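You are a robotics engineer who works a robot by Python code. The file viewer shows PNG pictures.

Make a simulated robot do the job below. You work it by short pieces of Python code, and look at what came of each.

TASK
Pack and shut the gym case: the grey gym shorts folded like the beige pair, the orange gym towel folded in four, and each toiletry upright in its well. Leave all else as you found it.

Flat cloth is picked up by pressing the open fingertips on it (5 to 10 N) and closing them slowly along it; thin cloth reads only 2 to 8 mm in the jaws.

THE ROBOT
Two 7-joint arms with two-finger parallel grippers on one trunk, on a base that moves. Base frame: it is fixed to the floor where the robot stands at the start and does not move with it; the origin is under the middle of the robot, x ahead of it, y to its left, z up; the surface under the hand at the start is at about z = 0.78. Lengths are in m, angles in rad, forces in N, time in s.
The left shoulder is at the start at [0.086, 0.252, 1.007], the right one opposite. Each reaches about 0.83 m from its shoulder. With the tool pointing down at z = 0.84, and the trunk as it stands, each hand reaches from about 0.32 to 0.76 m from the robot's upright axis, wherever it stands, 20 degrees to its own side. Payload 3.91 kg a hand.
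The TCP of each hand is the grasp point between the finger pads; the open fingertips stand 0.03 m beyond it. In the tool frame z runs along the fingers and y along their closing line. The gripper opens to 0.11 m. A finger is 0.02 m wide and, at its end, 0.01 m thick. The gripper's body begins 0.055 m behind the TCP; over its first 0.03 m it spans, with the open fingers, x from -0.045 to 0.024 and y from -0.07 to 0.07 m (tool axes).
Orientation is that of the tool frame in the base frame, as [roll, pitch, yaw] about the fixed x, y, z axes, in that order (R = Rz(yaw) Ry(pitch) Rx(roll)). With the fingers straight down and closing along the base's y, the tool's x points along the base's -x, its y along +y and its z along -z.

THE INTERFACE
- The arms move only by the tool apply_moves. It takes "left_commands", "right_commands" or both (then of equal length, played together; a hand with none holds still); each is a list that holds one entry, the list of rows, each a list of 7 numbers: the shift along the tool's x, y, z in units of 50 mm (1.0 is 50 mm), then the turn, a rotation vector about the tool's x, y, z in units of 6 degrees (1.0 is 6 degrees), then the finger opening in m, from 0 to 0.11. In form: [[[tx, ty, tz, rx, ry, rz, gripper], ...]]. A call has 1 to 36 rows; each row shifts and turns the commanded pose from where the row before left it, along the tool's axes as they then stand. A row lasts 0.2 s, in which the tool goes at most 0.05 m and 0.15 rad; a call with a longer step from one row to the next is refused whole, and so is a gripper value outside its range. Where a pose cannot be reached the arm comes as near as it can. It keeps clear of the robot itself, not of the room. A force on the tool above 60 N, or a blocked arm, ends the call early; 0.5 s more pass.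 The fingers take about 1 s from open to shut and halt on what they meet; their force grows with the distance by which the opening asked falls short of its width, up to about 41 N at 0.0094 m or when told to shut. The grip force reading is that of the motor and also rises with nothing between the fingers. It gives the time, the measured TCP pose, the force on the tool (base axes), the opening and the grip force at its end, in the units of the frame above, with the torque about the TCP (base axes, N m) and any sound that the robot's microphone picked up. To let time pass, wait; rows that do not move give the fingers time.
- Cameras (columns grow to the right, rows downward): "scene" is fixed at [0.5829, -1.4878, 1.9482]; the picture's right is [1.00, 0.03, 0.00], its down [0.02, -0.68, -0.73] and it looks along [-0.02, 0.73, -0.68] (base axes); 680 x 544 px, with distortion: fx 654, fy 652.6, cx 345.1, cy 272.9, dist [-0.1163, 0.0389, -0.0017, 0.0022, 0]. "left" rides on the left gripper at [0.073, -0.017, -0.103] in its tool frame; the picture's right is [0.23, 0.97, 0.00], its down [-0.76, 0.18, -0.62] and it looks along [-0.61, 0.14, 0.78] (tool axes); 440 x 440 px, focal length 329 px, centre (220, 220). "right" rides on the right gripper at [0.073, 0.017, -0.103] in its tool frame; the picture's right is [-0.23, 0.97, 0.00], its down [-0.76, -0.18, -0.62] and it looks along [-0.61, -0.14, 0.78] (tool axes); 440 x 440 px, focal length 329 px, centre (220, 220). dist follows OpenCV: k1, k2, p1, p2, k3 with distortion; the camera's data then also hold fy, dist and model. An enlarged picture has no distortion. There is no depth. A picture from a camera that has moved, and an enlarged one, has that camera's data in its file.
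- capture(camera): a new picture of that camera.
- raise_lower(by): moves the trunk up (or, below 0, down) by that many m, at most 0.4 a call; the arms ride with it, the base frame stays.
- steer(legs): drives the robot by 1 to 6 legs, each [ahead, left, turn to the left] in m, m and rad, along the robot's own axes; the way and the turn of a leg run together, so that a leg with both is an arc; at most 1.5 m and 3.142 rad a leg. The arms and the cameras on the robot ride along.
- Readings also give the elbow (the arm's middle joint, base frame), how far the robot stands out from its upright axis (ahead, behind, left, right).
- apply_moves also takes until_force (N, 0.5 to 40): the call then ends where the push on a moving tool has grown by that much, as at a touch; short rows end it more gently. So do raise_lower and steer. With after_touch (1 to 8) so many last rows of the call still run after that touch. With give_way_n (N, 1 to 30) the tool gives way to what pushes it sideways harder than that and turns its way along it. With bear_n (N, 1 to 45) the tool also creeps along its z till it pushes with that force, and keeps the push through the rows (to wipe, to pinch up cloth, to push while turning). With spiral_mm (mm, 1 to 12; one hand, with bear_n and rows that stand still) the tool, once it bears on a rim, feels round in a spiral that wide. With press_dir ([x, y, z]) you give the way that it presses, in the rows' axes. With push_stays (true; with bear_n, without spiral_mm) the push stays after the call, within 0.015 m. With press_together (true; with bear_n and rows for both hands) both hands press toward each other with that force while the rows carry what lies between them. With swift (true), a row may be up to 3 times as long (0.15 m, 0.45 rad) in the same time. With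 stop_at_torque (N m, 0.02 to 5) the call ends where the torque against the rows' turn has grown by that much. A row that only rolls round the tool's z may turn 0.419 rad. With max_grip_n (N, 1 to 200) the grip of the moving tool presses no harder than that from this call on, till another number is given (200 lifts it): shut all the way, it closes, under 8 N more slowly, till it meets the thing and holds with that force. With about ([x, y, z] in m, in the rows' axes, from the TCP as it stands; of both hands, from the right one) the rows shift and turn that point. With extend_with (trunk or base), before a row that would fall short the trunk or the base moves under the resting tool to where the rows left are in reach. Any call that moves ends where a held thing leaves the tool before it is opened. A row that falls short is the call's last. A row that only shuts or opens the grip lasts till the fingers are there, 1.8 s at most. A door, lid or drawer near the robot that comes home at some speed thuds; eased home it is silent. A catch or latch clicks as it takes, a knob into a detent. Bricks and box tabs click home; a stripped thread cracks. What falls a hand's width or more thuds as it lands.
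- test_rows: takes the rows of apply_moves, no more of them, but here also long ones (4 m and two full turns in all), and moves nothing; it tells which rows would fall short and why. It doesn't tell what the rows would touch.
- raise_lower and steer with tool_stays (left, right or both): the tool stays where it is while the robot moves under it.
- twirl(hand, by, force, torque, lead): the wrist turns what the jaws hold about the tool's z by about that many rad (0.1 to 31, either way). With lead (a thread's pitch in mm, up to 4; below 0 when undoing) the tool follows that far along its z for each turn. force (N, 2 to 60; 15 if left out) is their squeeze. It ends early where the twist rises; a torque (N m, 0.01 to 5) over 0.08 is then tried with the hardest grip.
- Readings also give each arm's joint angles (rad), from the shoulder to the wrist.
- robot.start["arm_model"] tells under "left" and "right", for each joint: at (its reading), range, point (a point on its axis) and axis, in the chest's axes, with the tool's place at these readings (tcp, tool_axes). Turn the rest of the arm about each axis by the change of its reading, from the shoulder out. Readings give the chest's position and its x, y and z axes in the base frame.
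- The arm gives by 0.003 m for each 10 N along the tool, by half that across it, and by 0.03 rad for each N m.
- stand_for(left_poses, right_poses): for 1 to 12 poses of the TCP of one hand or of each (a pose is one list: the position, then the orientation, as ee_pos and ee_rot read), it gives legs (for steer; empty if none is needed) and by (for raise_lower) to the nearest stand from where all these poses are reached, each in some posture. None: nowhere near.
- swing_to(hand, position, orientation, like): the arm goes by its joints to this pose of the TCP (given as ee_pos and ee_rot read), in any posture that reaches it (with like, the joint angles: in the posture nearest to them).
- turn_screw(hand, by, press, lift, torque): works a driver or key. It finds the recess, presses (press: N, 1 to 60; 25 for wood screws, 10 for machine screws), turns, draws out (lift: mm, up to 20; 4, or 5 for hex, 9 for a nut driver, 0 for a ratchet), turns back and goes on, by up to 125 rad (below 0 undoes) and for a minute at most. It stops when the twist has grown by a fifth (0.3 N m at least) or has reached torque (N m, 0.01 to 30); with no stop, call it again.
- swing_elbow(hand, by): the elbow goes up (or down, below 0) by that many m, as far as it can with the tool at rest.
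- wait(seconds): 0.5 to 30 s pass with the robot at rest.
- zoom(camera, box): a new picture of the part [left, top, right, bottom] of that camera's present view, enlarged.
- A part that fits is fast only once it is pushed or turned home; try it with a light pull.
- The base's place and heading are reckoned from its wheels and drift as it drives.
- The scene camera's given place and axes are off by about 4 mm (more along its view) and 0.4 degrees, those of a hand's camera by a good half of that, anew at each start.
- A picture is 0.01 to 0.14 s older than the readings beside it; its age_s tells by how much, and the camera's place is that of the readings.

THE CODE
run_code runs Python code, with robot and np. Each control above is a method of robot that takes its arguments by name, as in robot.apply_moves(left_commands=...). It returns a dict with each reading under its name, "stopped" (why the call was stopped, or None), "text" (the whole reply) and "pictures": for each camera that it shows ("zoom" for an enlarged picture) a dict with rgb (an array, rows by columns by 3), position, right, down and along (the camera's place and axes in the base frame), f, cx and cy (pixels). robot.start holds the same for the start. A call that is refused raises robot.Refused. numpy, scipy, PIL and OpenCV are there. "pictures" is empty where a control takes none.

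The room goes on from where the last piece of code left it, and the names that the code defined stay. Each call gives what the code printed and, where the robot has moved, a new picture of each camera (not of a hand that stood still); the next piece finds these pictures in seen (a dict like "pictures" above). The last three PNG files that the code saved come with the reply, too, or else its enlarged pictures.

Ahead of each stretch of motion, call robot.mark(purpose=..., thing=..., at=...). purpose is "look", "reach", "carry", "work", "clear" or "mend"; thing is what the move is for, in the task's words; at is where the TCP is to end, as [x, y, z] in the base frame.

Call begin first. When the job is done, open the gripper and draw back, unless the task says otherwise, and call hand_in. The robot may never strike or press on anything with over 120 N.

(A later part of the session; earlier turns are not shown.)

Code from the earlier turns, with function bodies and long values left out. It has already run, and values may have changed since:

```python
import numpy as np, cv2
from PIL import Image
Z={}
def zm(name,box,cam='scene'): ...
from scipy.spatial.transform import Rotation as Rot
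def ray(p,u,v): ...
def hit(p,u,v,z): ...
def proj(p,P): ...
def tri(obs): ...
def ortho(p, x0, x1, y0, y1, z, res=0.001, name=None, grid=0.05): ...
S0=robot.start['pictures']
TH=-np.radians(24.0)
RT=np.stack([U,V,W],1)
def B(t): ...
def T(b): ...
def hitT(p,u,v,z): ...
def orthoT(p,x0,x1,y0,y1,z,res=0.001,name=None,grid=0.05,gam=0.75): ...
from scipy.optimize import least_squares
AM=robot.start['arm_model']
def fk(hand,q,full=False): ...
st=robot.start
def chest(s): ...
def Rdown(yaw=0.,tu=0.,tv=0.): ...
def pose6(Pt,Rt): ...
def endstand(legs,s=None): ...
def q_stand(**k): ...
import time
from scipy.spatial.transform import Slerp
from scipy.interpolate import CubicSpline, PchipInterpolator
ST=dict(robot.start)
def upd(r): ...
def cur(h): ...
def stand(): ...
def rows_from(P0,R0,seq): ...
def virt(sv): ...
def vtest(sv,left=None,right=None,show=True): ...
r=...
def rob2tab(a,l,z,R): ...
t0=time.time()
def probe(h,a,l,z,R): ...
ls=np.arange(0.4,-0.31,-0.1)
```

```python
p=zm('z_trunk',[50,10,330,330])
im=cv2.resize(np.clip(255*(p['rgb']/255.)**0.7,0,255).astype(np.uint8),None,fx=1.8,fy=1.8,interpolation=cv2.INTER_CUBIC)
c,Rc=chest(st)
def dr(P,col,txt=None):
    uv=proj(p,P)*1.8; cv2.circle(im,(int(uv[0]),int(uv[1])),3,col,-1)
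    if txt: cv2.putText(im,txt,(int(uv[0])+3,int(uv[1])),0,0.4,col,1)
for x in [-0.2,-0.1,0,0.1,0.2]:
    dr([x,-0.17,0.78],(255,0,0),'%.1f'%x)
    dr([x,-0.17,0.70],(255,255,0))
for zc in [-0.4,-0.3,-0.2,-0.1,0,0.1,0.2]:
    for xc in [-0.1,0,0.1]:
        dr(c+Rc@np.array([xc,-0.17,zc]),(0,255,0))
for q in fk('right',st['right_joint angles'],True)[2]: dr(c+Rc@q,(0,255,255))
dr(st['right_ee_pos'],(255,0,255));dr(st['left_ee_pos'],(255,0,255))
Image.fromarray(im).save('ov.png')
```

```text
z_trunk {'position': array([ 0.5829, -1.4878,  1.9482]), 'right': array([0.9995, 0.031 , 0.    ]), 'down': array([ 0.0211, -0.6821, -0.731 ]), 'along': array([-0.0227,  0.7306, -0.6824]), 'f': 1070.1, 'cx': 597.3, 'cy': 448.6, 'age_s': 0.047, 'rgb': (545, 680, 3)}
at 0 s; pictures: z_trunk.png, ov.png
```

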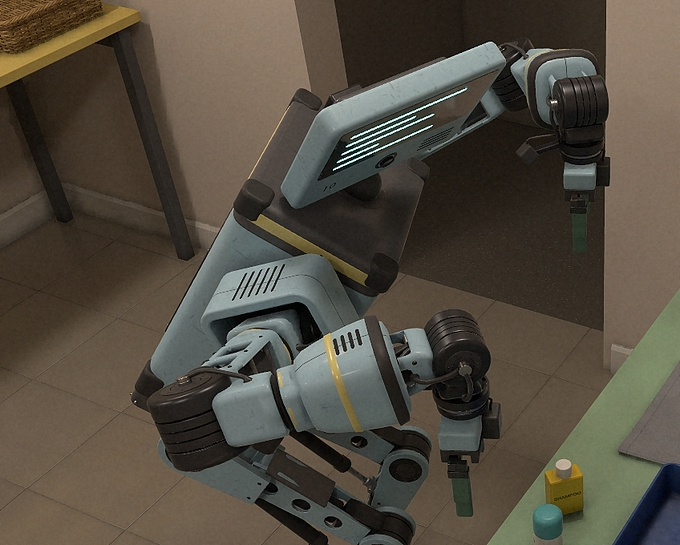

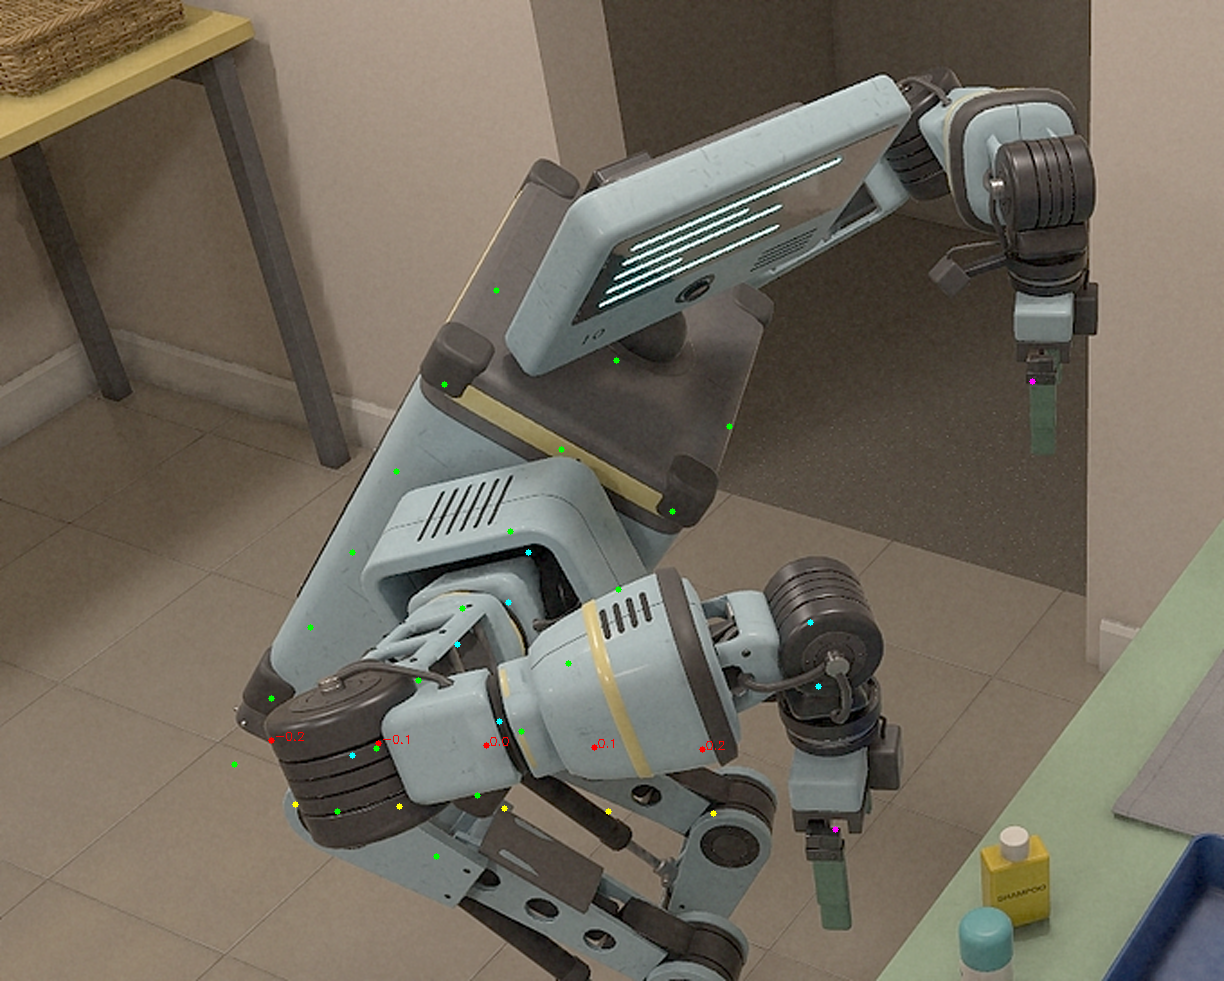

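```python
VC=0.322;ZT=0.78
def tip2tcp(tip,R): return np.asarray(tip,float)-0.03*R[:,2]
def arc(u,r,a,R): return (tip2tcp([u,VC+r*np.cos(np.radians(a)),ZT+0.003+r*np.sin(np.radians(a))],R),R)
def trial(s1,s2,tuF,leanN,leanF,a1,a2,uF=1.075):
    L=[(np.array([0.655,0.60,0.92]),Rdown(0,0))]+[arc(0.655,0.258,a,Rdown(0,0,leanN*a/180)) for a in np.linspace(0,a1,5)]
    Rr=[(np.array([uF-0.03,0.49,0.92]),Rdown(0,tuF)),(tip2tcp([uF,0.495,0.783],Rdown(0,tuF)),Rdown(0,tuF))]+[arc(uF,0.143,a,Rdown(0,tuF,leanF*a/90)) for a in np.linspace(20,90,4)]
    vtest(s1,L,Rr)
    L=[arc(0.655,0.258,a,Rdown(0,0,leanN*(a1/180+(1-a1/180)*(a-a2)/(180-a2)))) for a in np.linspace(a2,180,6)]
    Rr=[arc(uF,0.143,a,Rdown(0,tuF,leanF)) for a in np.linspace(90,180,6)]
    vtest(s2,L,Rr)
trial((0.36,0.22,35),(0.36,-0.07,35),15,25,30,56,124)
trial((0.36,0.22,30),(0.36,-0.05,30),20,25,30,58,122)
trial((0.37,0.24,25),(0.37,-0.03,25),20,25,30,58,122)
trial((0.35,0.22,30),(0.35,-0.05,30),25,25,30,58,122)
```

```text
(0.36, 0.22, 35) left hand would fall short: row 6 (row 6: the arm would meet the robot's body; short by 0.009 m and 0.0 rad; the last pose is in reach with the trunk moved by 0.05 m; with extend_with the robot looks for a place from which the rows are in reach)
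right hand would fall short: row 1, 2, 3, 4 (row 1: joint 2 at its end (1 is at the shoulder); short by 0.098 m and 0.14 rad; another posture of the arm reaches the last pose; with extend_with the robot looks for a place from which the rows are in reach)
(0.36, -0.07, 35) left hand would fall short: row 1, 2, 3, 4, 5, 6 (row 1: the arm would meet the robot's body; short by 0.009 m and 0.052 rad; another posture of the arm reaches the last pose; with extend_with the robot looks for a place from which the rows are in reach)
right hand would fall short: row 1, 2, 3, 4 (row 1: joint 2 at its end (1 is at the shoulder); short by 0.143 m and 0.209 rad; another posture of the arm reaches the last pose; with extend_with the robot looks for a place from which the rows are in reach)
(0.36, 0.22, 30) left hand would fall short: row 6 (row 6: the arm would meet the robot's body; short by 0.026 m and 0.017 rad; the last pose is in reach with the trunk moved by 0.05 m; with extend_with the robot looks for a place from which the rows are in reach)
right hand would fall short: row 1, 2, 3, 4 (row 1: joint 2 at its end (1 is at the shoulder); short by 0.144 m and 0.175 rad; another posture of the arm reaches the last pose; with extend_with the robot looks for a place from which the rows are in reach)
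(0.36, -0.05, 30) left hand would fall short: row 1, 2, 3, 4, 5, 6 (row 1: the arm would meet the robot's body; short by 0.026 m and 0.105 rad; another posture of the arm reaches the last pose; with extend_with the robot looks for a place from which the rows are in reach)
right hand would fall short: row 1, 2, 3, 4, 5, 6 (row 1: joint 2 at its end (1 is at the shoulder); short by 0.172 m and 0.244 rad; another posture of the arm reaches the last pose; with extend_with the robot looks for a place from which the rows are in reach)
(0.37, 0.24, 25) left hand would fall short: row 6 (row 6: the arm would meet the robot's body; short by 0.041 m and 0.017 rad; the last pose is in reach with the trunk moved by 0.05 m; with extend_with the robot looks for a place from which the rows are in reach)
right hand would fall short: row 1, 2, 3, 4, 5 (row 1: joint 2 at its end (1 is at the shoulder); short by 0.171 m and 0.175 rad; another posture of the arm reaches the last pose; with extend_with the robot looks for a place from which the rows are in reach)
(0.37, -0.03, 25) left hand would fall short: row 1, 2, 3, 4, 5, 6 (row 1: the arm would meet the robot's body; short by 0.05 m and 0.14 rad; another posture of the arm reaches the last pose; with extend_with the robot looks for a place from which the rows are in reach)
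right hand would fall short: row 1, 2, 3, 4, 5, 6 (row 1: joint 2 at its end (1 is at the shoulder); short by 0.202 m and 0.244 rad; another posture of the arm reaches the last pose; with extend_with the robot looks for a place from which the rows are in reach)
(0.35, 0.22, 30) left hand would fall short: row 6 (row 6: the arm would meet the robot's body; short by 0.016 m and 0.017 rad; the last pose is in reach with the trunk moved by 0.05 m; with extend_with the robot looks for a place from which the rows are in reach)
right hand would fall short: row 1, 2, 3, 4 (row 1: joint 2 at its end (1 is at the shoulder); short by 0.142 m and 0.175 rad; another posture of the arm reaches the last pose; with extend_with the robot looks for a place from which the rows are in reach)
(0.35, -0.05, 30) left hand would fall short: row 1, 2, 3, 4, 5, 6 (row 1: the arm would meet the robot's body; short by 0.016 m and 0.052 rad; another posture of the arm reaches the last pose; with extend_with the robot looks for a place from which the rows are in reach)
right hand would fall short: row 1, 2, 3, 4, 5, 6 (row 1: joint 2 at its end (1 is at the shoulder); short by 0.171 m and 0.262 rad; another posture of the arm reaches the last pose; with extend_with the robot looks for a place from which the rows are in reach)
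at 0 s; pictures: scene
```

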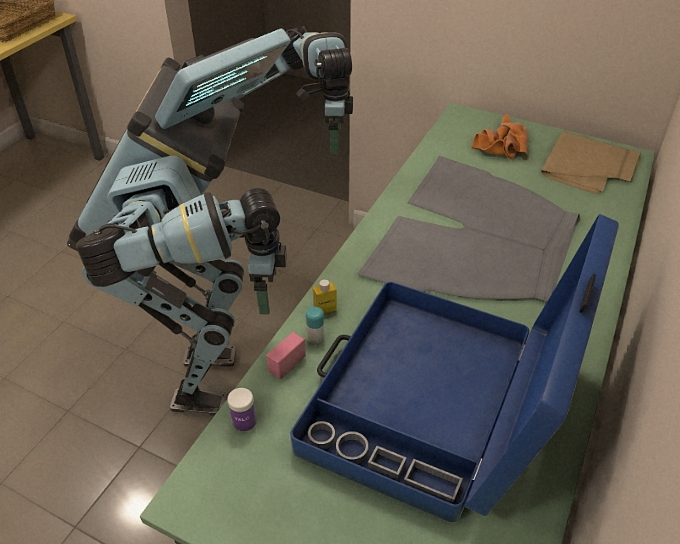

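```python
def mark(p,thing,at): robot.mark(purpose=p,thing=thing,at=[float(x) for x in B(at)])
def status(r=None):
    if r is not None: print('stopped:',r.get('stopped'))
    for h in['left','right']:
        P,R=cur(h); print(h,'P',P,'z',R[:,2],'y',R[:,1],'open',ST[h+'_opening'],'gf',ST[h+'_grip_force'],'F',T(ST[h+'_contact_force']),'elb',T(ST[h+'_elbow']),'q',ST[h+'_joint angles'])
    print('stand',stand(),'t',ST['t'],'trunk',ST['trunk travel left (down, up)'])
mark('reach','grey gym shorts',[0.655,0.60,0.92])
r=upd(robot.raise_lower(by=0.09));print(r['text']);status(r)
```

```text
t: 1.7
left_ee_pos: [0.4987, 0.019, 1.1468]
left_ee_rot: [-3.136, 0.004, 3.132]
left_contact_force: [0.2, -0.2, -0.3]
left_ft_torque: [0.03, 0.03, 0.01]
left_opening: 0.1099
left_grip_force: 0.1
left_joint angles: [2.395, 0.15, -1.218, 1.319, -1.365, 2.011, -1.881]
left_elbow: [0.3882, 0.274, 1.199]
right_ee_pos: [0.378, -0.4844, 1.0733]
right_ee_rot: [3.137, -0.003, 3.136]
right_contact_force: [0.1, 0.2, -0.2]
right_ft_torque: [-0.01, 0.02, -0.01]
right_opening: 0.1099
right_grip_force: 0.0
right_joint angles: [0.672, 1.906, 0.127, 1.901, 1.983, -1.714, 0.363]
right_elbow: [0.0859, -0.5649, 1.2077]
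trunk travel left (down, up): [-0.356, 0.158]
robot x, y, heading: [0.0002, 0.0005, -0.002]
stands out: [0.55, 0.3, 0.35, 0.64]
chest position: [0.0551, -0.0003, 1.1021]
chest axes: [[0.8633, 0.0001, -0.5047], [0.0, 1.0, 0.0001], [0.5047, 0.0, 0.8633]]
stopped: None
left P [0.4479 0.2202 1.1468] z [ 0.0059 -0.0035 -1.    ] y [-0.3979  0.9174 -0.0056] open 0.1099 gf 0.1 F [ 0.2641 -0.1014 -0.3   ] elb [0.2432 0.4082 1.199 ] q [2.395, 0.15, -1.218, 1.319, -1.365, 2.011, -1.881]
right P [ 0.5423 -0.2888  1.0733] z [-0.0046  0.003  -1.    ] y [-0.4016  0.9158  0.0046] open 0.1099 gf 0.0 F [ 0.01    0.2234 -0.2   ] elb [ 0.3082 -0.4811  1.2077] q [0.672, 1.906, 0.127, 1.901, 1.983, -1.714, 0.363]
stand [-0.      0.0005 23.8854] t 1.7 trunk [-0.356, 0.158]
at 2 s; pictures: scene, right, left
```

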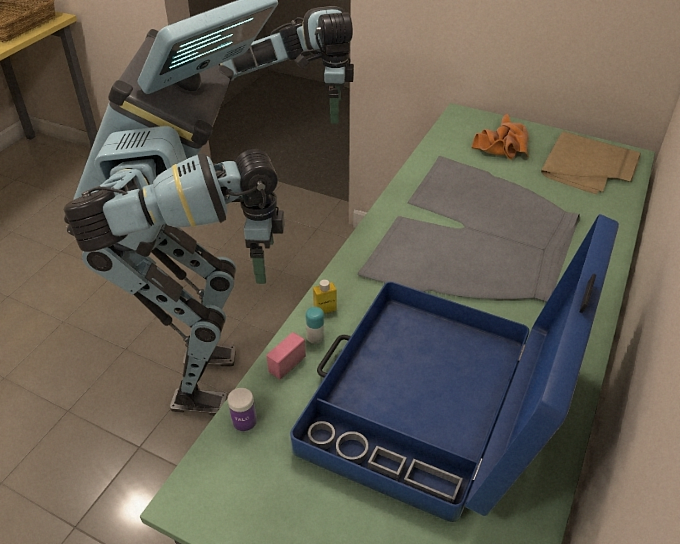

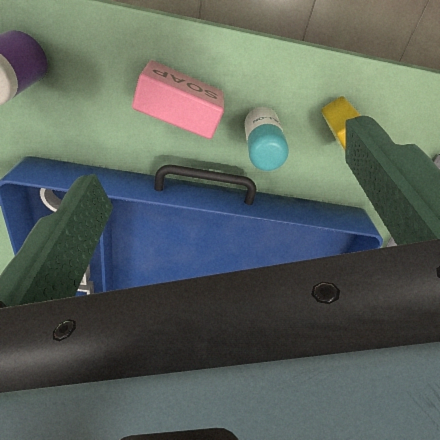

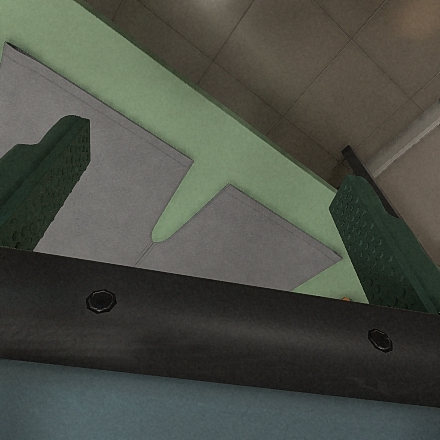

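```python
S1=dict(seen)
zm('l1',[0,20,360,300],'left');zm('r1',[0,20,400,300],'right');
orthoT(S1['left'],0.5,1.0,-0.05,0.75,0.783,res=0.001,name='ol',grid=0.05);
```

```text
l1 {'position': array([0.4251, 0.0039, 1.2497]), 'right': array([-0.2169,  0.9762, -0.0062]), 'down': array([0.7617, 0.1732, 0.6245]), 'along': array([ 0.6107,  0.1307, -0.7811]), 'f': 402.5, 'cx': 268.9, 'cy': 268.9, 'age_s': 0.046, 'rgb': (440, 440, 3)}
r1 {'position': array([ 0.3054, -0.4675,  1.1773]), 'right': array([0.2345, 0.9721, 0.0036]), 'down': array([ 0.7624, -0.1863,  0.6198]), 'along': array([ 0.6031, -0.1425, -0.7848]), 'f': 362.2, 'cx': 242.0, 'cy': 242.0, 'age_s': 0.037, 'rgb': (440, 440, 3)}
at 2 s; pictures: l1.png, r1.png, ol.png
```

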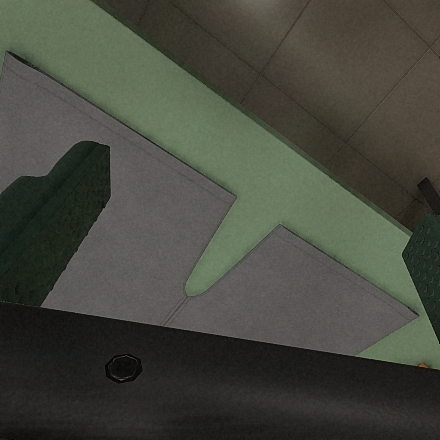

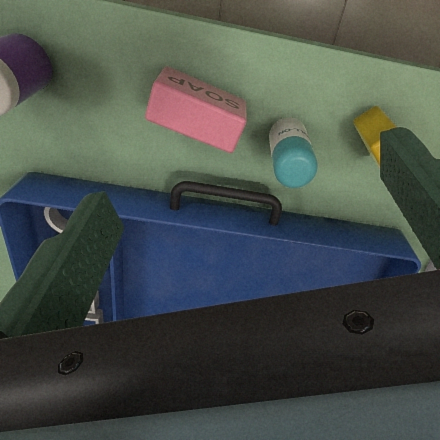

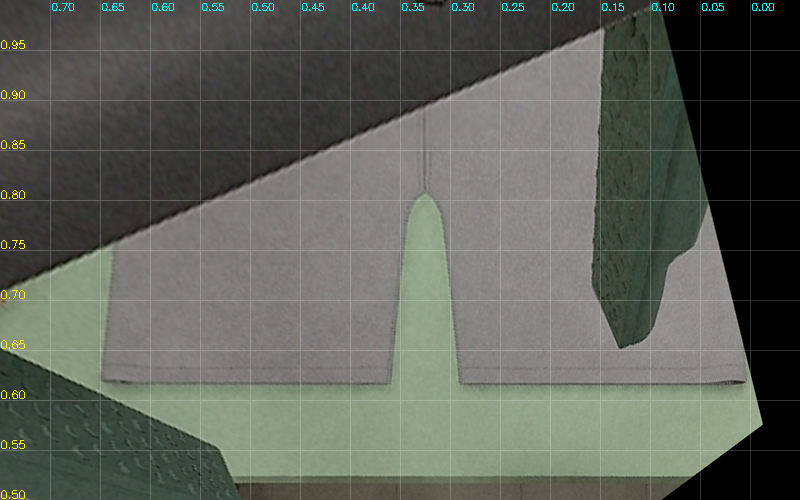

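```python
def crops(items,name,half=14,sc=8,cols=6):
    tiles=[]
    for p,(u,v) in items:
        M=np.array([[sc,0,-(u-half)*sc],[0,sc,-(v-half)*sc]],float)
        t=cv2.warpAffine(p['rgb'],M,(2*half*sc,2*half*sc),flags=cv2.INTER_CUBIC)
        t=np.ascontiguousarray(np.clip(255*(t/255.)**0.65,0,255).astype(np.uint8))
        c=half*sc
        for a,b in[((c-12,c),(c-4,c)),((c+4,c),(c+12,c)),((c,c-12),(c,c-4)),((c,c+4),(c,c+12))]: cv2.line(t,a,b,(255,0,0),1)
        cv2.putText(t,'%.1f,%.1f'%(u,v),(2,12),0,0.45,(255,255,0),1);cv2.rectangle(t,(0,0),(t.shape[1]-1,t.shape[0]-1),(0,0,0),1)
        tiles.append(t)
    while len(tiles)%cols: tiles.append(np.zeros_like(tiles[0]))
    Image.fromarray(np.vstack([np.hstack(tiles[i:i+cols]) for i in range(0,len(tiles),cols)])).save(name+'.png')
zs=Z['z_shorts'];l1=Z['l1'];l0=S0['left']
F={'hemRo':[(zs,(35,395)),(l1,(7,50))],
'hemRi':[(zs,(141,237)),(l1,(236,196)),(l0,(189,191))],
'hemLi':[(zs,(167,203)),(l1,(281,224)),(l0,(230,216))],
'hemLo':[(zs,(253,74)),(l1,(418,316)),(l0,(357,293))],
'crotch':[(zs,(319,267)),(l1,(188,296))]}
crops([o for f in F.values() for o in f],'cr')
for k,f in F.items():
    X,e=tri([(p,*uv) for p,uv in f]);print(k,T(X),np.round(e,4))
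```

```text
hemRo [0.6237 0.0072 0.7807] [0.0056 0.0056]
hemRi [0.6218 0.2934 0.7735] [0.0021 0.0011 0.0012]
hemLi [0.6233 0.3685 0.7698] [0.0011 0.0012 0.0006]
hemLo [0.6234 0.6559 0.7753] [0.0027 0.002  0.0018]
crotch [0.814  0.3286 0.7759] [0.0007 0.0007]
at 2 s; pictures: cr.png
```

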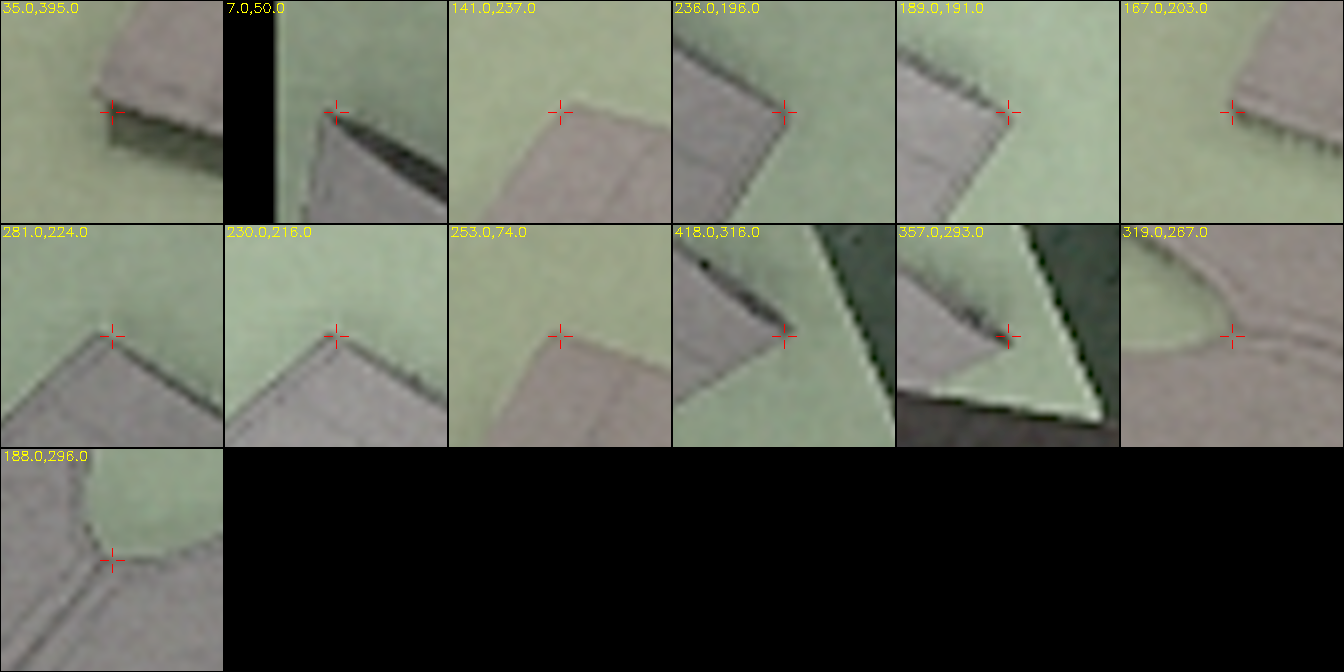

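```python
def chestT(sv=None):
    c,Rc=chest(ST); c=T(c);Rc=RT.T@Rc
    if sv is not None:
        s=stand(); Rz=Rot.from_euler('z',sv[2]-s[2],degrees=True).as_matrix()
        c=Rz@(c-[s[0],s[1],0])+[sv[0],sv[1],0]; Rc=Rz@Rc
    return c,Rc
def lims(h): return np.array(AM[h]['range']).T
def ik(h,P,R,q0,sv=None,wq=0.01,wm=0.0):
    c,Rc=chestT(sv); Pc=Rc.T@(np.asarray(P)-c); Rcc=Rc.T@R; lo,hi=lims(h); q0=np.clip(q0,lo+1e-3,hi-1e-3)
    def f(q):
        p,r=fk(h,q)
        return np.r_[(p-Pc)*10,Rot.from_matrix(r@Rcc.T).as_rotvec()*2,wq*(q-q0),wm*((q-(lo+hi)/2)/((hi-lo)/2))**3]
    s=least_squares(f,q0,bounds=(lo,hi)); p,r,pts=fk(h,s.x,True)
    return s.x,np.linalg.norm(p-Pc),np.linalg.norm(Rot.from_matrix(r@Rcc.T).as_rotvec()),c+Rc@pts[3]
def iks(h,P,R,sv=None,n=25,seed=0):
    rg=np.random.default_rng(seed);lo,hi=lims(h);out=[]
    for i in range(n):
        q,e,er,el=ik(h,P,R,lo+(hi-lo)*rg.random(7),sv,wq=0.0005,wm=0.03)
        if e<0.003 and er<0.02 and not any(np.abs(q-o[0]).max()<0.3 for o in out): out.append((q,el))
    for q,el in out: print(h,np.round(q,2),'elbow',el,'margin %.2f'%min((q-lo).min(),(hi-q).min()))
    return out
s1=(0.39,0.22,30)
Rf=Rdown(0,15)
iks('right',tip2tcp([1.075,0.495,0.783],Rf),Rf,s1);
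iks('left',[0.655,0.60,0.81],Rdown(0),s1);
def mirror(sv,seq):
    M=np.diag([1,-1,1.]);Mt=np.diag([1,-1,1.])
    return (sv[0],-sv[1],-sv[2]),[(M@s[0],M@s[1]@Mt) for s in seq]
def trial(s1,s2,tuF,leanN,leanF,a1,a2,uF=1.075):
    L=[(np.array([0.655,0.60,0.92]),Rdown(0,0))]+[arc(0.655,0.258,a,Rdown(0,0,leanN*a/180)) for a in np.linspace(0,a1,5)]
    Rr=[(np.array([uF-0.03,0.49,0.92]),Rdown(0,tuF)),(tip2tcp([uF,0.495,0.783],Rdown(0,tuF)),Rdown(0,tuF))]+[arc(uF,0.143,a,Rdown(0,tuF,leanF*a/90)) for a in np.linspace(20,90,4)]
    print('near1',end=' ');vtest(s1,L);print('far1',end=' ');vtest(*mirror(s1,Rr))
    L=[arc(0.655,0.258,a,Rdown(0,0,leanN*(a1/180+(1-a1/180)*(a-a2)/(180-a2)))) for a in np.linspace(a2,180,6)]
    Rr=[arc(uF,0.143,a,Rdown(0,tuF,leanF)) for a in np.linspace(90,180,6)]
    print('near2',end=' ');vtest(s2,L);print('far2',end=' ');vtest(*mirror(s2,Rr))
trial((0.38,0.22,35),(0.38,-0.07,35),15,25,30,56,124)
trial((0.39,0.22,30),(0.39,-0.05,30),15,25,30,58,122)
```

```text
right [ 1.9  -0.11 -1.34  0.35  1.04 -1.33  1.02] elbow [0.8247 0.2569 1.0346] margin 0.29
right [ 1.95 -0.11 -1.64  0.35 -1.8   1.28 -2.1 ] elbow [0.826  0.2574 1.0425] margin 0.29
right [ 1.83 -0.39  0.81  0.32  2.09  1.32 -2.44] elbow [0.7946 0.2852 1.029 ] margin 0.01
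left [-0.77  2.42  0.94  2.13 -1.63  1.08 -2.31] elbow [0.4499 0.7793 1.1454] margin 0.15
left [ 1.98  0.84 -1.73  2.13 -1.77  1.4  -2.36] elbow [0.4205 0.7923 1.058 ] margin 0.39
left [ 1.91  0.85 -1.65  2.13  1.35 -1.45  0.77] elbow [0.4171 0.7915 1.0445] margin 0.39
left [-0.79  2.41  0.96  2.13  1.5  -1.1   0.83] elbow [0.4486 0.7804 1.1421] margin 0.16
near1 (0.38, 0.22, 35) every row is in reach
far1 (0.38, -0.22, -35) every row is in reach
near2 (0.38, -0.07, 35) every row is in reach
far2 (0.38, 0.07, -35) every row is in reach
near1 (0.39, 0.22, 30) every row is in reach
far1 (0.39, -0.22, -30) every row is in reach
near2 (0.39, -0.05, 30) every row is in reach
far2 (0.39, 0.05, -30) every row is in reach
at 2 s; pictures: scene
```

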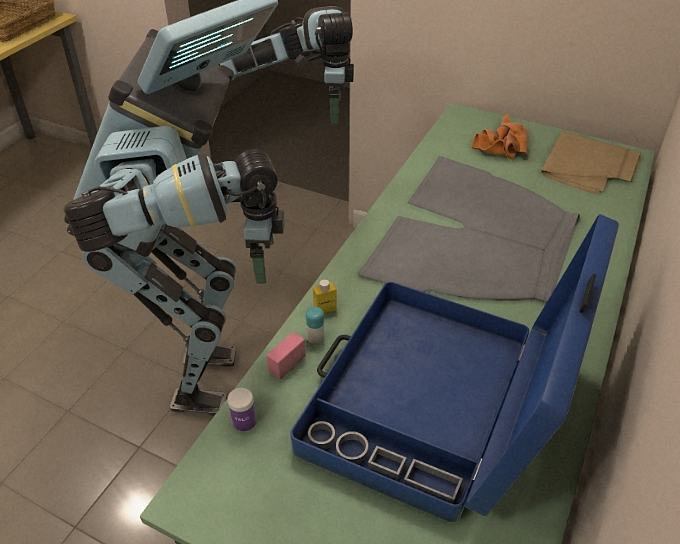

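```python
def resample(keys,vmax=0.035,wmax=0.12,ease=True,nmin=2):
    """keys: dict hand-> list of (P,R,g), first is the start. returns dict hand-> list of poses, same length"""
    K=len(next(iter(keys.values()))); seg=np.zeros(K-1)
    for h,ks in keys.items():
        for i in range(K-1):
            seg[i]=max(seg[i],np.linalg.norm(np.asarray(ks[i+1][0])-ks[i][0])/vmax,Rot.from_matrix(ks[i][1].T@ks[i+1][1]).magnitude()/wmax,abs(ks[i+1][2]-ks[i][2])/0.02,0.05)
    s=np.r_[0,np.cumsum(seg)]; n=max(nmin,int(np.ceil(s[-1]+(1.5 if ease else 0))))
    while True:
        w=np.ones(n)
        if ease and n>=4: w[0]=w[-1]=0.45;w[1]=w[-2]=0.8
        ss=np.clip(np.cumsum(w)/w.sum()*s[-1],0,s[-1]); out={};ok=True
        for h,ks in keys.items():
            Ps=PchipInterpolator(s,np.array([k[0] for k in ks],float))(ss)
            Rs=Slerp(s,Rot.from_matrix([k[1] for k in ks]))(ss).as_matrix()
            gs=np.interp(ss,s,[k[2] for k in ks]); out[h]=list(zip(Ps,Rs,gs))
            rr=np.array(rows_from(ks[0][0],ks[0][1],out[h]))
            if np.linalg.norm(rr[:,:3],axis=1).max()>0.98 or np.linalg.norm(rr[:,3:6],axis=1).max()>1.41: ok=False
        if ok: return out
        n+=1
G={'left':0.11,'right':0.11}
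def plan(left=None,right=None,vmax=0.035,wmax=0.12,ease=True,tail=0,nmin=2):
    keys={}
    for h,ks in(('left',left),('right',right)):
        if ks:
            P,R=cur(h); l=[(P,R,G[h])]
            for k in ks: l.append((np.asarray(k[0],float),k[1] if k[1] is not None else l[-1][1],k[2] if len(k)>2 and k[2] is not None else l[-1][2]))
            keys[h]=l
    out=resample(keys,vmax,wmax,ease,nmin)
    return {h:rows_from(*cur(h),o+[o[-1]]*tail) for h,o in out.items()}
def run(rows,test=True,force=False,**kw):
    n=len(next(iter(rows.values())))
    for i in range(0,n,36):
        k={h+'_commands':[r[i:i+36]] for h,r in rows.items()}
        if test:
            t=robot.test_rows(**k)['text']
            if 'fall short' in t:
                print('TEST:',t)
                if not force: raise RuntimeError('would fall short')
        r=upd(robot.apply_moves(**k,**kw))
        for h in rows: G[h]=rows[h][i:i+36][-1][6]
        if r['stopped']: print('STOPPED',r['stopped']); break
    return r
def go(left=None,right=None,vmax=0.035,wmax=0.12,ease=True,tail=0,nmin=2,**kw): return run(plan(left,right,vmax,wmax,ease,tail,nmin),**kw)
def leg_to(sv):
    s=stand(); t=np.radians(sv[2]-s[2]); h=np.radians(s[2]); d=np.array([sv[0]-s[0],sv[1]-s[1]])
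    d=np.array([np.cos(h)*d[0]+np.sin(h)*d[1],-np.sin(h)*d[0]+np.cos(h)*d[1]])
    if abs(t)>1e-4: d=np.linalg.solve(np.array([[np.sin(t),-(1-np.cos(t))],[1-np.cos(t),np.sin(t)]])/t,d)
    return [float(d[0]),float(d[1]),float(t)]
def drive(sv,**kw):
    r=upd(robot.steer(legs=[leg_to(sv)],**kw)); print('steer',r['stopped'],stand()); return r
s1=(0.39,0.25,30)
f=virt(s1)
PL,RL=f([0.66,0.605,0.95],Rdown(0)); PR,RR=f([1.03,0.495,0.96],Rdown(0,15))
print(PL,PR)
q,e,er,el=ik('right',PR,RR,np.array([2.0,0.0,-1.5,0.6,1.2,-1.4,1.0]),wm=0.02);print(q,e,er,el)
mark('reach','grey gym shorts, left hem corner',[0.66,0.605,0.95])
r=go(left=[(PL,RL,0.05)],vmax=0.04)
mark('reach','grey gym shorts, left waist corner',[1.03,0.495,0.96])
p6=pose6(PR,RR)
r=upd(robot.swing_to(hand='right',position=p6[:3],orientation=p6[3:],like=[float(x) for x in q]))
status(r)
```

```text
[0.3063 0.3248 0.95  ] [0.6624 0.176  0.96  ]
[ 2.1785  0.196  -1.5448  1.0142  1.3594 -1.5866  1.3348] 6.606783592153522e-06 3.80919121021558e-05 [ 0.4857 -0.0986  1.119 ]
stopped: None
left P [0.3049 0.3248 0.9508] z [ 0.0019 -0.0006 -1.    ] y [ 0.1045  0.9945 -0.0004] open 0.05 gf 0.0 F [ 0.1114  0.4874 -0.4   ] elb [0.1051 0.5603 1.128 ] q [2.234, 0.796, -1.566, 2.176, -1.436, 1.6, -2.281]
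right P [0.6631 0.1764 0.9606] z [ 0.2551 -0.0317 -0.9664] y [ 0.1104  0.9939 -0.0035] open 0.1099 gf 0.0 F [-0.3147 -0.0307  0.3   ] elb [ 0.485  -0.0959  1.1109] q [2.142, 0.188, -1.473, 1.0, 1.295, -1.625, 1.321]
stand [-0.0001  0.0005 23.8854] t 8.1 trunk [-0.356, 0.158]
at 8 s; pictures: scene, right, left
```

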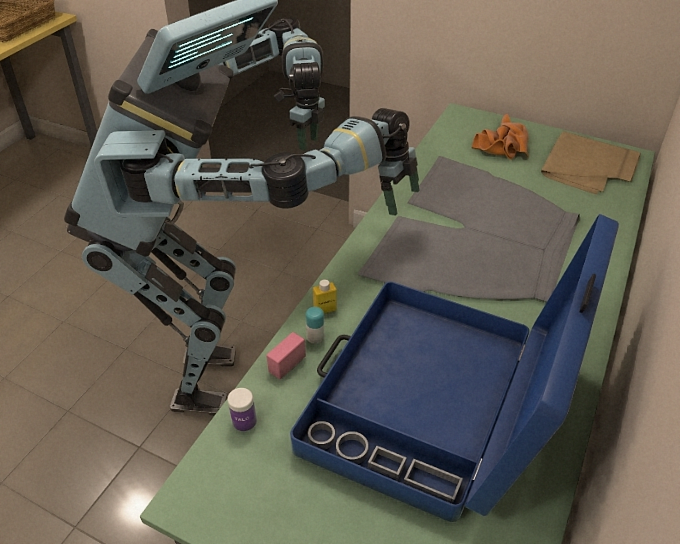

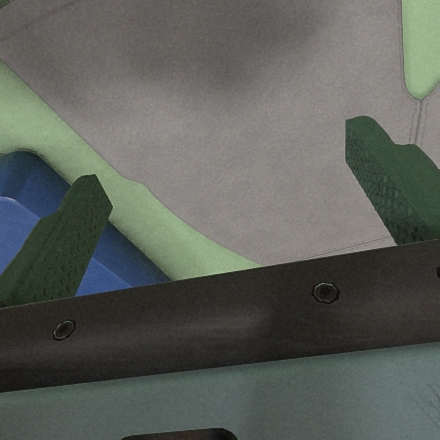

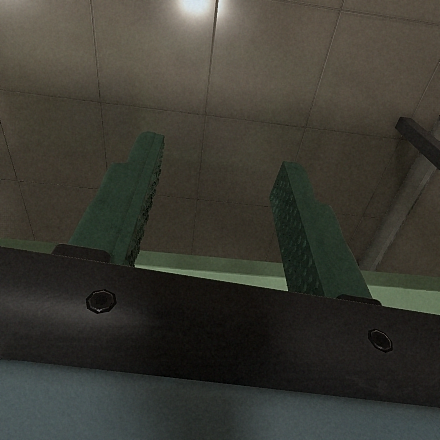

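```python
S2=dict(seen)
mark('reach','grey gym shorts, left edge',[0.66,0.605,0.95])
r=drive(s1);status(r)
pl=robot.capture(camera='left')['pictures']['left'];pr=robot.capture(camera='right')['pictures']['right']
a=orthoT(pl,0.5,0.9,0.4,0.8,0.783,res=0.0008,grid=0.05);b=orthoT(pr,0.85,1.25,0.3,0.7,0.783,res=0.0008,grid=0.05)
Image.fromarray(np.hstack([a[:500,:500],b[:500,:500]])).save('o.png')
```

```text
steer None [ 0.3987  0.2552 30.2452]
stopped: None
left P [0.6634 0.6113 0.951 ] z [ 0.002  -0.0006 -1.    ] y [-0.0073  1.     -0.0006] open 0.05 gf 0.0 F [ 0.1727 -0.142  -0.6   ] elb [0.4387 0.8223 1.1279] q [2.234, 0.796, -1.566, 2.176, -1.436, 1.6, -2.281]
right P [1.035  0.5033 0.9597] z [ 0.2551 -0.001  -0.9669] y [-0.0019  1.     -0.0015] open 0.1099 gf 0.1 F [ 0.1727 -0.142   0.3   ] elb [0.8896 0.2122 1.1101] q [2.14, 0.192, -1.471, 1.007, 1.295, -1.623, 1.323]
stand [ 0.3987  0.2552 30.2452] t 11.2 trunk [-0.357, 0.157]
at 11 s; pictures: scene, right, left, o.png
```

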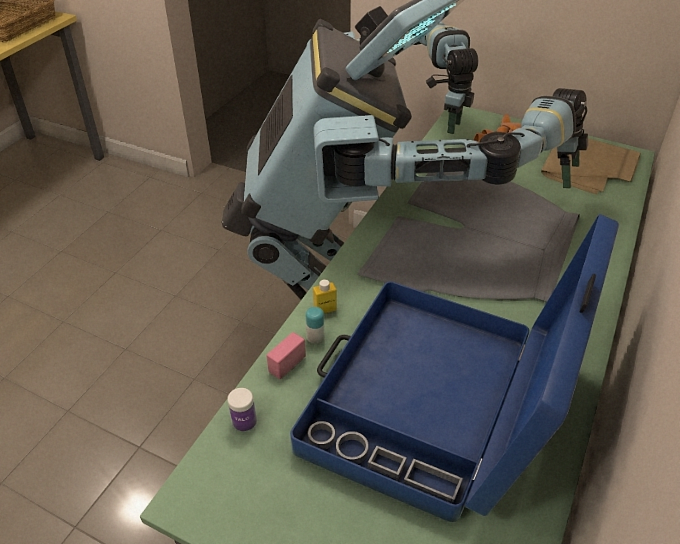

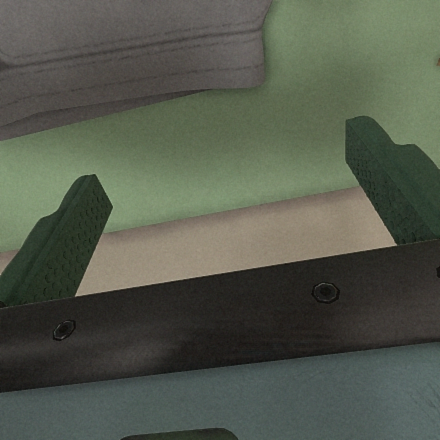

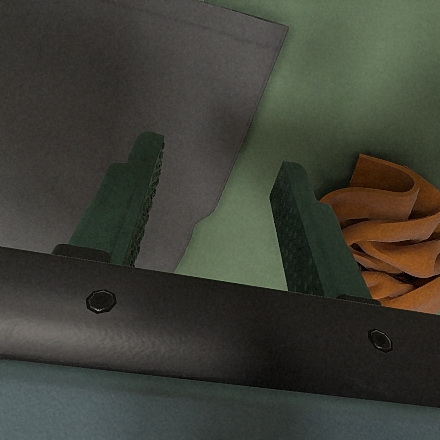

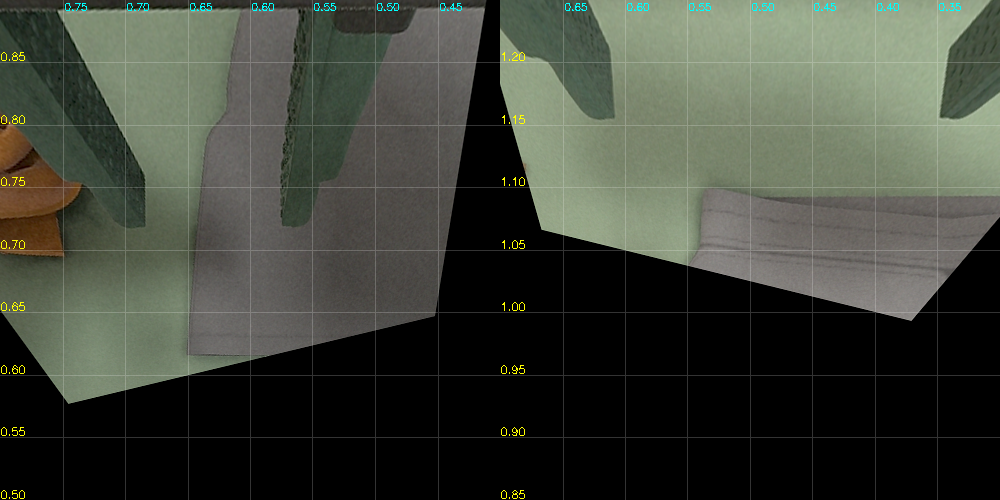

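```python
S3=dict(left=pl,right=pr)
VC=0.333
Rf=Rdown(0,12);Rn=Rdown(0)
tipN=np.array([0.646,0.613,0.78]);tipF=np.array([1.072,0.504,0.78])
mark('reach','grey gym shorts, left corners',tip2tcp(tipN,Rn))
r=go(left=[(tip2tcp(tipN,Rn)-0.06*Rn[:,2],Rn,0.05),(tip2tcp(tipN,Rn)-0.016*Rn[:,2],Rn,0.05)],
     right=[(tip2tcp(tipF,Rf)-0.06*Rf[:,2],Rf,0.05),(tip2tcp(tipF,Rf)-0.016*Rf[:,2],Rf,0.05)],vmax=0.025)
status(r)
def still(n,g): return [[0,0,0,0,0,0,float(g)] for i in range(n)]
r=run({'left':still(8,0.05),'right':still(8,0.05)},bear_n=7)
print(r['text']);status(r)
```

```text
stopped: None
left P [0.6461 0.6133 0.8257] z [-0.     -0.0006 -1.    ] y [ 0.0017  1.     -0.0006] open 0.05 gf 0.0 F [ 0.122  -0.2741  0.1   ] elb [0.4288 0.8269 1.0659] q [2.011, 0.827, -1.735, 2.213, -1.759, 1.424, -2.269]
right P [1.0624 0.5037 0.8249] z [ 0.2094  0.0009 -0.9778] y [-0.0014  1.      0.0006] open 0.05 gf 0.1 F [-0.1014 -0.2641  0.2   ] elb [0.8739 0.2349 1.0391] q [1.932, 0.11, -1.485, 0.742, 1.213, -1.41, 1.183]
stand [ 0.3989  0.2553 30.2452] t 13.0 trunk [-0.357, 0.157]
t: 14.8
left_ee_pos: [0.8392, 0.2971, 0.8131]
left_ee_rot: [-3.138, 0.005, 2.721]
left_contact_force: [0.2, 0.0, 7.2]
left_mean force: [0.22, 0.05, 1.94]
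left_ft_torque: [-0.11, 0.08, 0.0]
left_opening: 0.05
left_grip_force: 0.0
left_joint angles: [1.981, 0.827, -1.745, 2.203, -1.792, 1.401, -2.274]
left_elbow: [0.727, 0.5811, 1.0591]
right_ee_pos: [1.1774, 0.0272, 0.8143]
right_ee_rot: [3.14, 0.211, 2.724]
right_contact_force: [-2.2, -0.5, 7.7]
right_mean force: [-0.58, -0.19, 2.9]
right_ft_torque: [0.02, 0.07, 0.0]
right_opening: 0.05
right_grip_force: 0.1
right_joint angles: [1.915, 0.091, -1.484, 0.695, 1.204, -1.386, 1.161]
right_elbow: [0.8922, -0.1349, 1.034]
left joints allow a turn about the tool's z of: [0.698, -5.411]
right joints allow a turn about the tool's z of: [1.92, -4.189]
trunk travel left (down, up): [-0.357, 0.157]
robot x, y, heading: [0.4683, 0.071, 0.109]
stands out: [0.74, 0.3, 0.55, 0.32]
chest position: [0.519, 0.0773, 1.1029]
chest axes: [[0.8588, 0.0962, -0.5033], [-0.1113, 0.9938, 0.0001], [0.5001, 0.056, 0.8641]]
stopped: None
left P [0.6458 0.6127 0.8131] z [ 0.005  -0.0036 -1.    ] y [ 0.0017  1.     -0.0036] open 0.05 gf 0.0 F [0.1827 0.0813 7.2   ] elb [0.4278 0.8266 1.0591] q [1.981, 0.827, -1.745, 2.203, -1.792, 1.401, -2.274]
right P [1.0645 0.5037 0.8143] z [ 0.2094  0.0019 -0.9778] y [-0.0016  1.      0.0016] open 0.05 gf 0.1 F [-1.8064 -1.3516  7.7   ] elb [0.8699 0.2397 1.034 ] q [1.915, 0.091, -1.484, 0.695, 1.204, -1.386, 1.161]
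stand [ 0.3989  0.2553 30.2452] t 14.8 trunk [-0.357, 0.157]
at 15 s; pictures: scene, right, left
```

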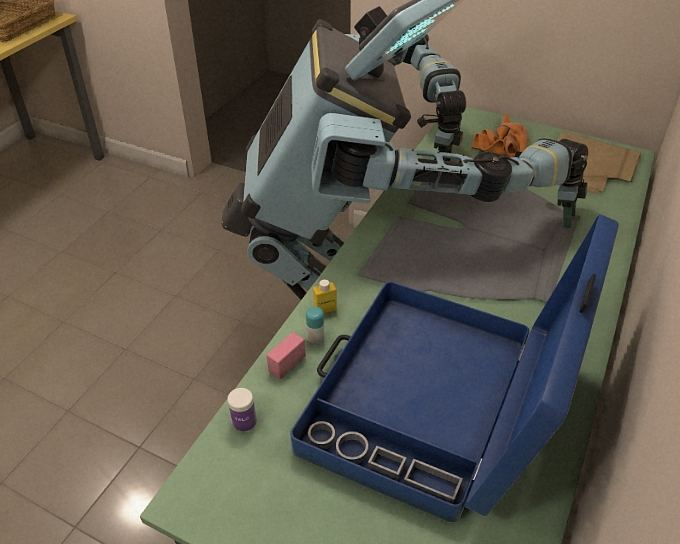

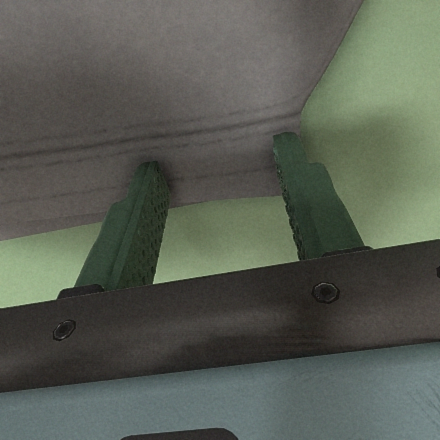

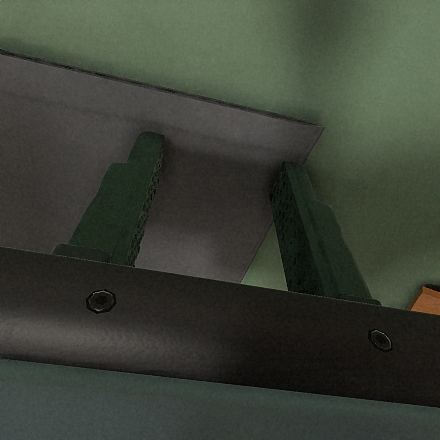

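```python
def pinch_rows(h,w,shift,n=10,tail=2):
    P,R=cur(h); seq=[(P+np.asarray(shift)*(i+1)/n,R,w*(1-(i+1)/n)) for i in range(n)]
    return rows_from(P,R,seq+[seq[-1]]*tail)
mark('work','grey gym shorts, pinch left edge',[0.646,0.59,0.813])
r=run({'left':pinch_rows('left',0.05,[0,-0.022,0]),'right':pinch_rows('right',0.05,[0,-0.022,0])},bear_n=7)
status(r)
```

```text
stopped: None
left P [0.6462 0.5912 0.8137] z [ 0.003  -0.0004 -1.    ] y [ 0.0017  1.     -0.0004] open 0.0037 gf 41.0 F [1.7758 1.6663 7.4   ] elb [0.445  0.8199 1.055 ] q [1.972, 0.771, -1.738, 2.224, -1.803, 1.422, -2.197]
right P [1.0638 0.4836 0.8142] z [ 0.2114  0.0047 -0.9774] y [-0.0013  1.      0.0045] open 0.007 gf 6.5 F [-1.7277  2.4052  7.3   ] elb [0.8857 0.2092 1.0309] q [1.902, 0.194, -1.478, 0.862, 1.192, -1.405, 1.22]
stand [ 0.3989  0.2553 30.2452] t 17.5 trunk [-0.357, 0.157]
at 17 s; pictures: scene, right, left
```

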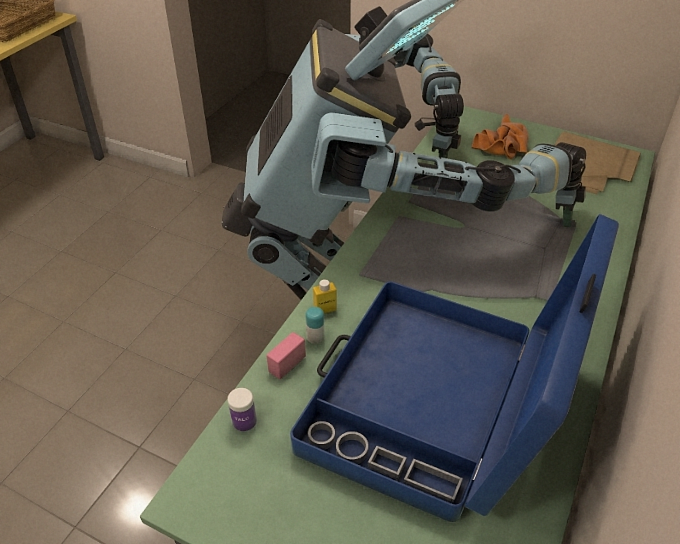

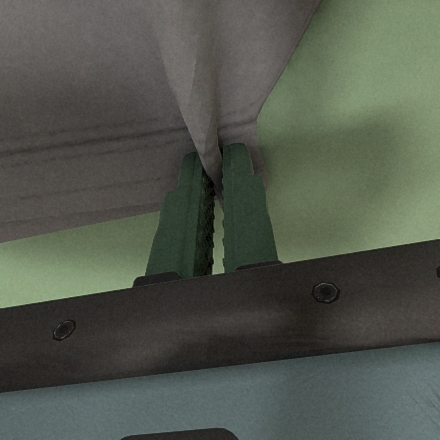

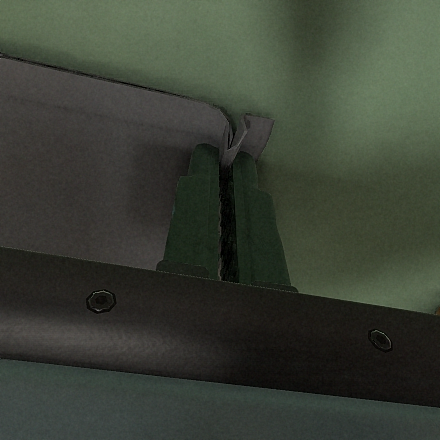

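```python
zm('a',[150,80,310,240],'left');zm('b',[140,80,300,240],'right');
r=upd(robot.wait(seconds=0.5));status(r)
```

```text
a {'position': array([0.7569, 0.2924, 0.9162]), 'right': array([ 0.1928,  0.9812, -0.0019]), 'down': array([ 0.7653, -0.1492,  0.6262]), 'along': array([ 0.6142, -0.1222, -0.7797]), 'f': 905.6, 'cx': 192.5, 'cy': 385.0, 'age_s': 0.029, 'rgb': (440, 440, 3)}
b {'position': array([1.0899, 0.0621, 0.9001]), 'right': array([0.5993, 0.7986, 0.0537]), 'down': array([ 0.485 , -0.4156,  0.7694]), 'along': array([ 0.6368, -0.4351, -0.6365]), 'f': 905.6, 'cx': 220.0, 'cy': 385.0, 'age_s': 0.053, 'rgb': (440, 440, 3)}
stopped: None
left P [0.6462 0.5912 0.8137] z [ 0.003  -0.0004 -1.    ] y [ 0.0017  1.     -0.0004] open 0.0037 gf 41.1 F [2.3039 1.4636 6.8   ] elb [0.445  0.8199 1.055 ] q [1.972, 0.771, -1.738, 2.224, -1.803, 1.422, -2.197]
right P [1.0638 0.4836 0.8142] z [ 0.2114  0.0047 -0.9774] y [-0.0013  1.      0.0045] open 0.007 gf 6.3 F [-1.5043  2.3952  7.3   ] elb [0.8857 0.2092 1.0309] q [1.902, 0.194, -1.478, 0.862, 1.192, -1.405, 1.22]
stand [ 0.3989  0.2553 30.2452] t 18.0 trunk [-0.357, 0.157]
at 18 s; pictures: scene, a.png, b.png
```

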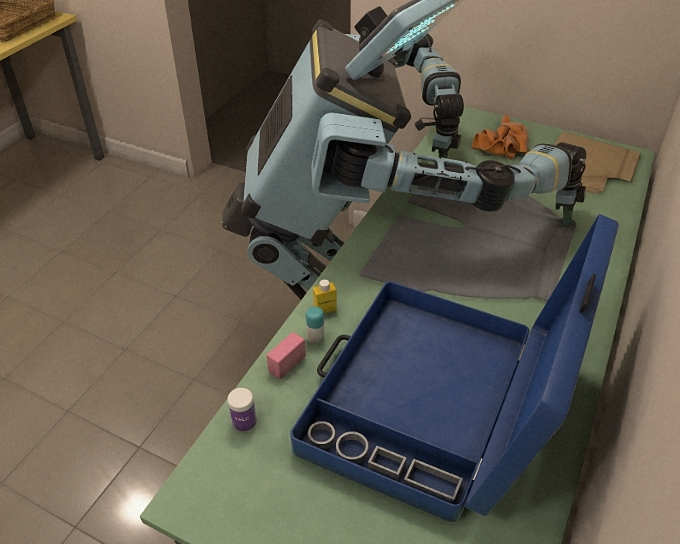

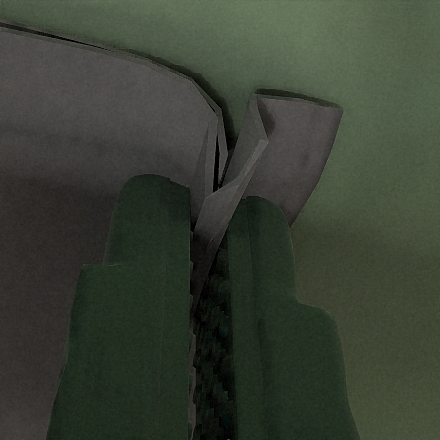

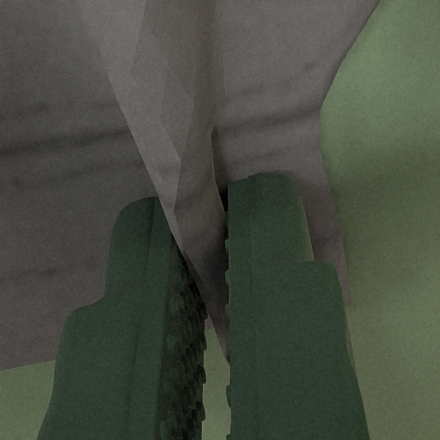

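```python
def tip(h):
    P,R=cur(h); return P+0.03*R[:,2]
print(tip('left'),tip('right'))
rN=0.256; rF=0.148; uN=0.646; uF=1.070
def arc(u,r,a,R,dz=0.0): return (tip2tcp([u,VC+r*np.cos(np.radians(a)),0.784+dz+r*np.sin(np.radians(a))],R),R,0.0)
mark('work','grey gym shorts, fold lengthwise',arc(uN,rN,55,Rn)[0])
r=run({'right':still(1,0.0)});status(r)
```

```text
[0.6463 0.5911 0.7837] [1.0701 0.4837 0.7849]
stopped: None
left P [0.6462 0.5912 0.8137] z [ 0.003  -0.0004 -1.    ] y [ 0.0017  1.     -0.0004] open 0.0037 gf 41.0 F [1.9078 1.6156 6.8   ] elb [0.445  0.8199 1.055 ] q [1.972, 0.771, -1.738, 2.224, -1.803, 1.422, -2.197]
right P [1.0638 0.4836 0.8142] z [ 0.2114  0.0047 -0.9774] y [-0.0013  1.      0.0045] open 0.007 gf 6.5 F [-1.7783  2.2732  7.6   ] elb [0.8857 0.2092 1.0309] q [1.902, 0.194, -1.478, 0.862, 1.192, -1.405, 1.22]
stand [ 0.3989  0.2553 30.2452] t 18.2 trunk [-0.357, 0.157]
at 18 s; pictures: scene
```

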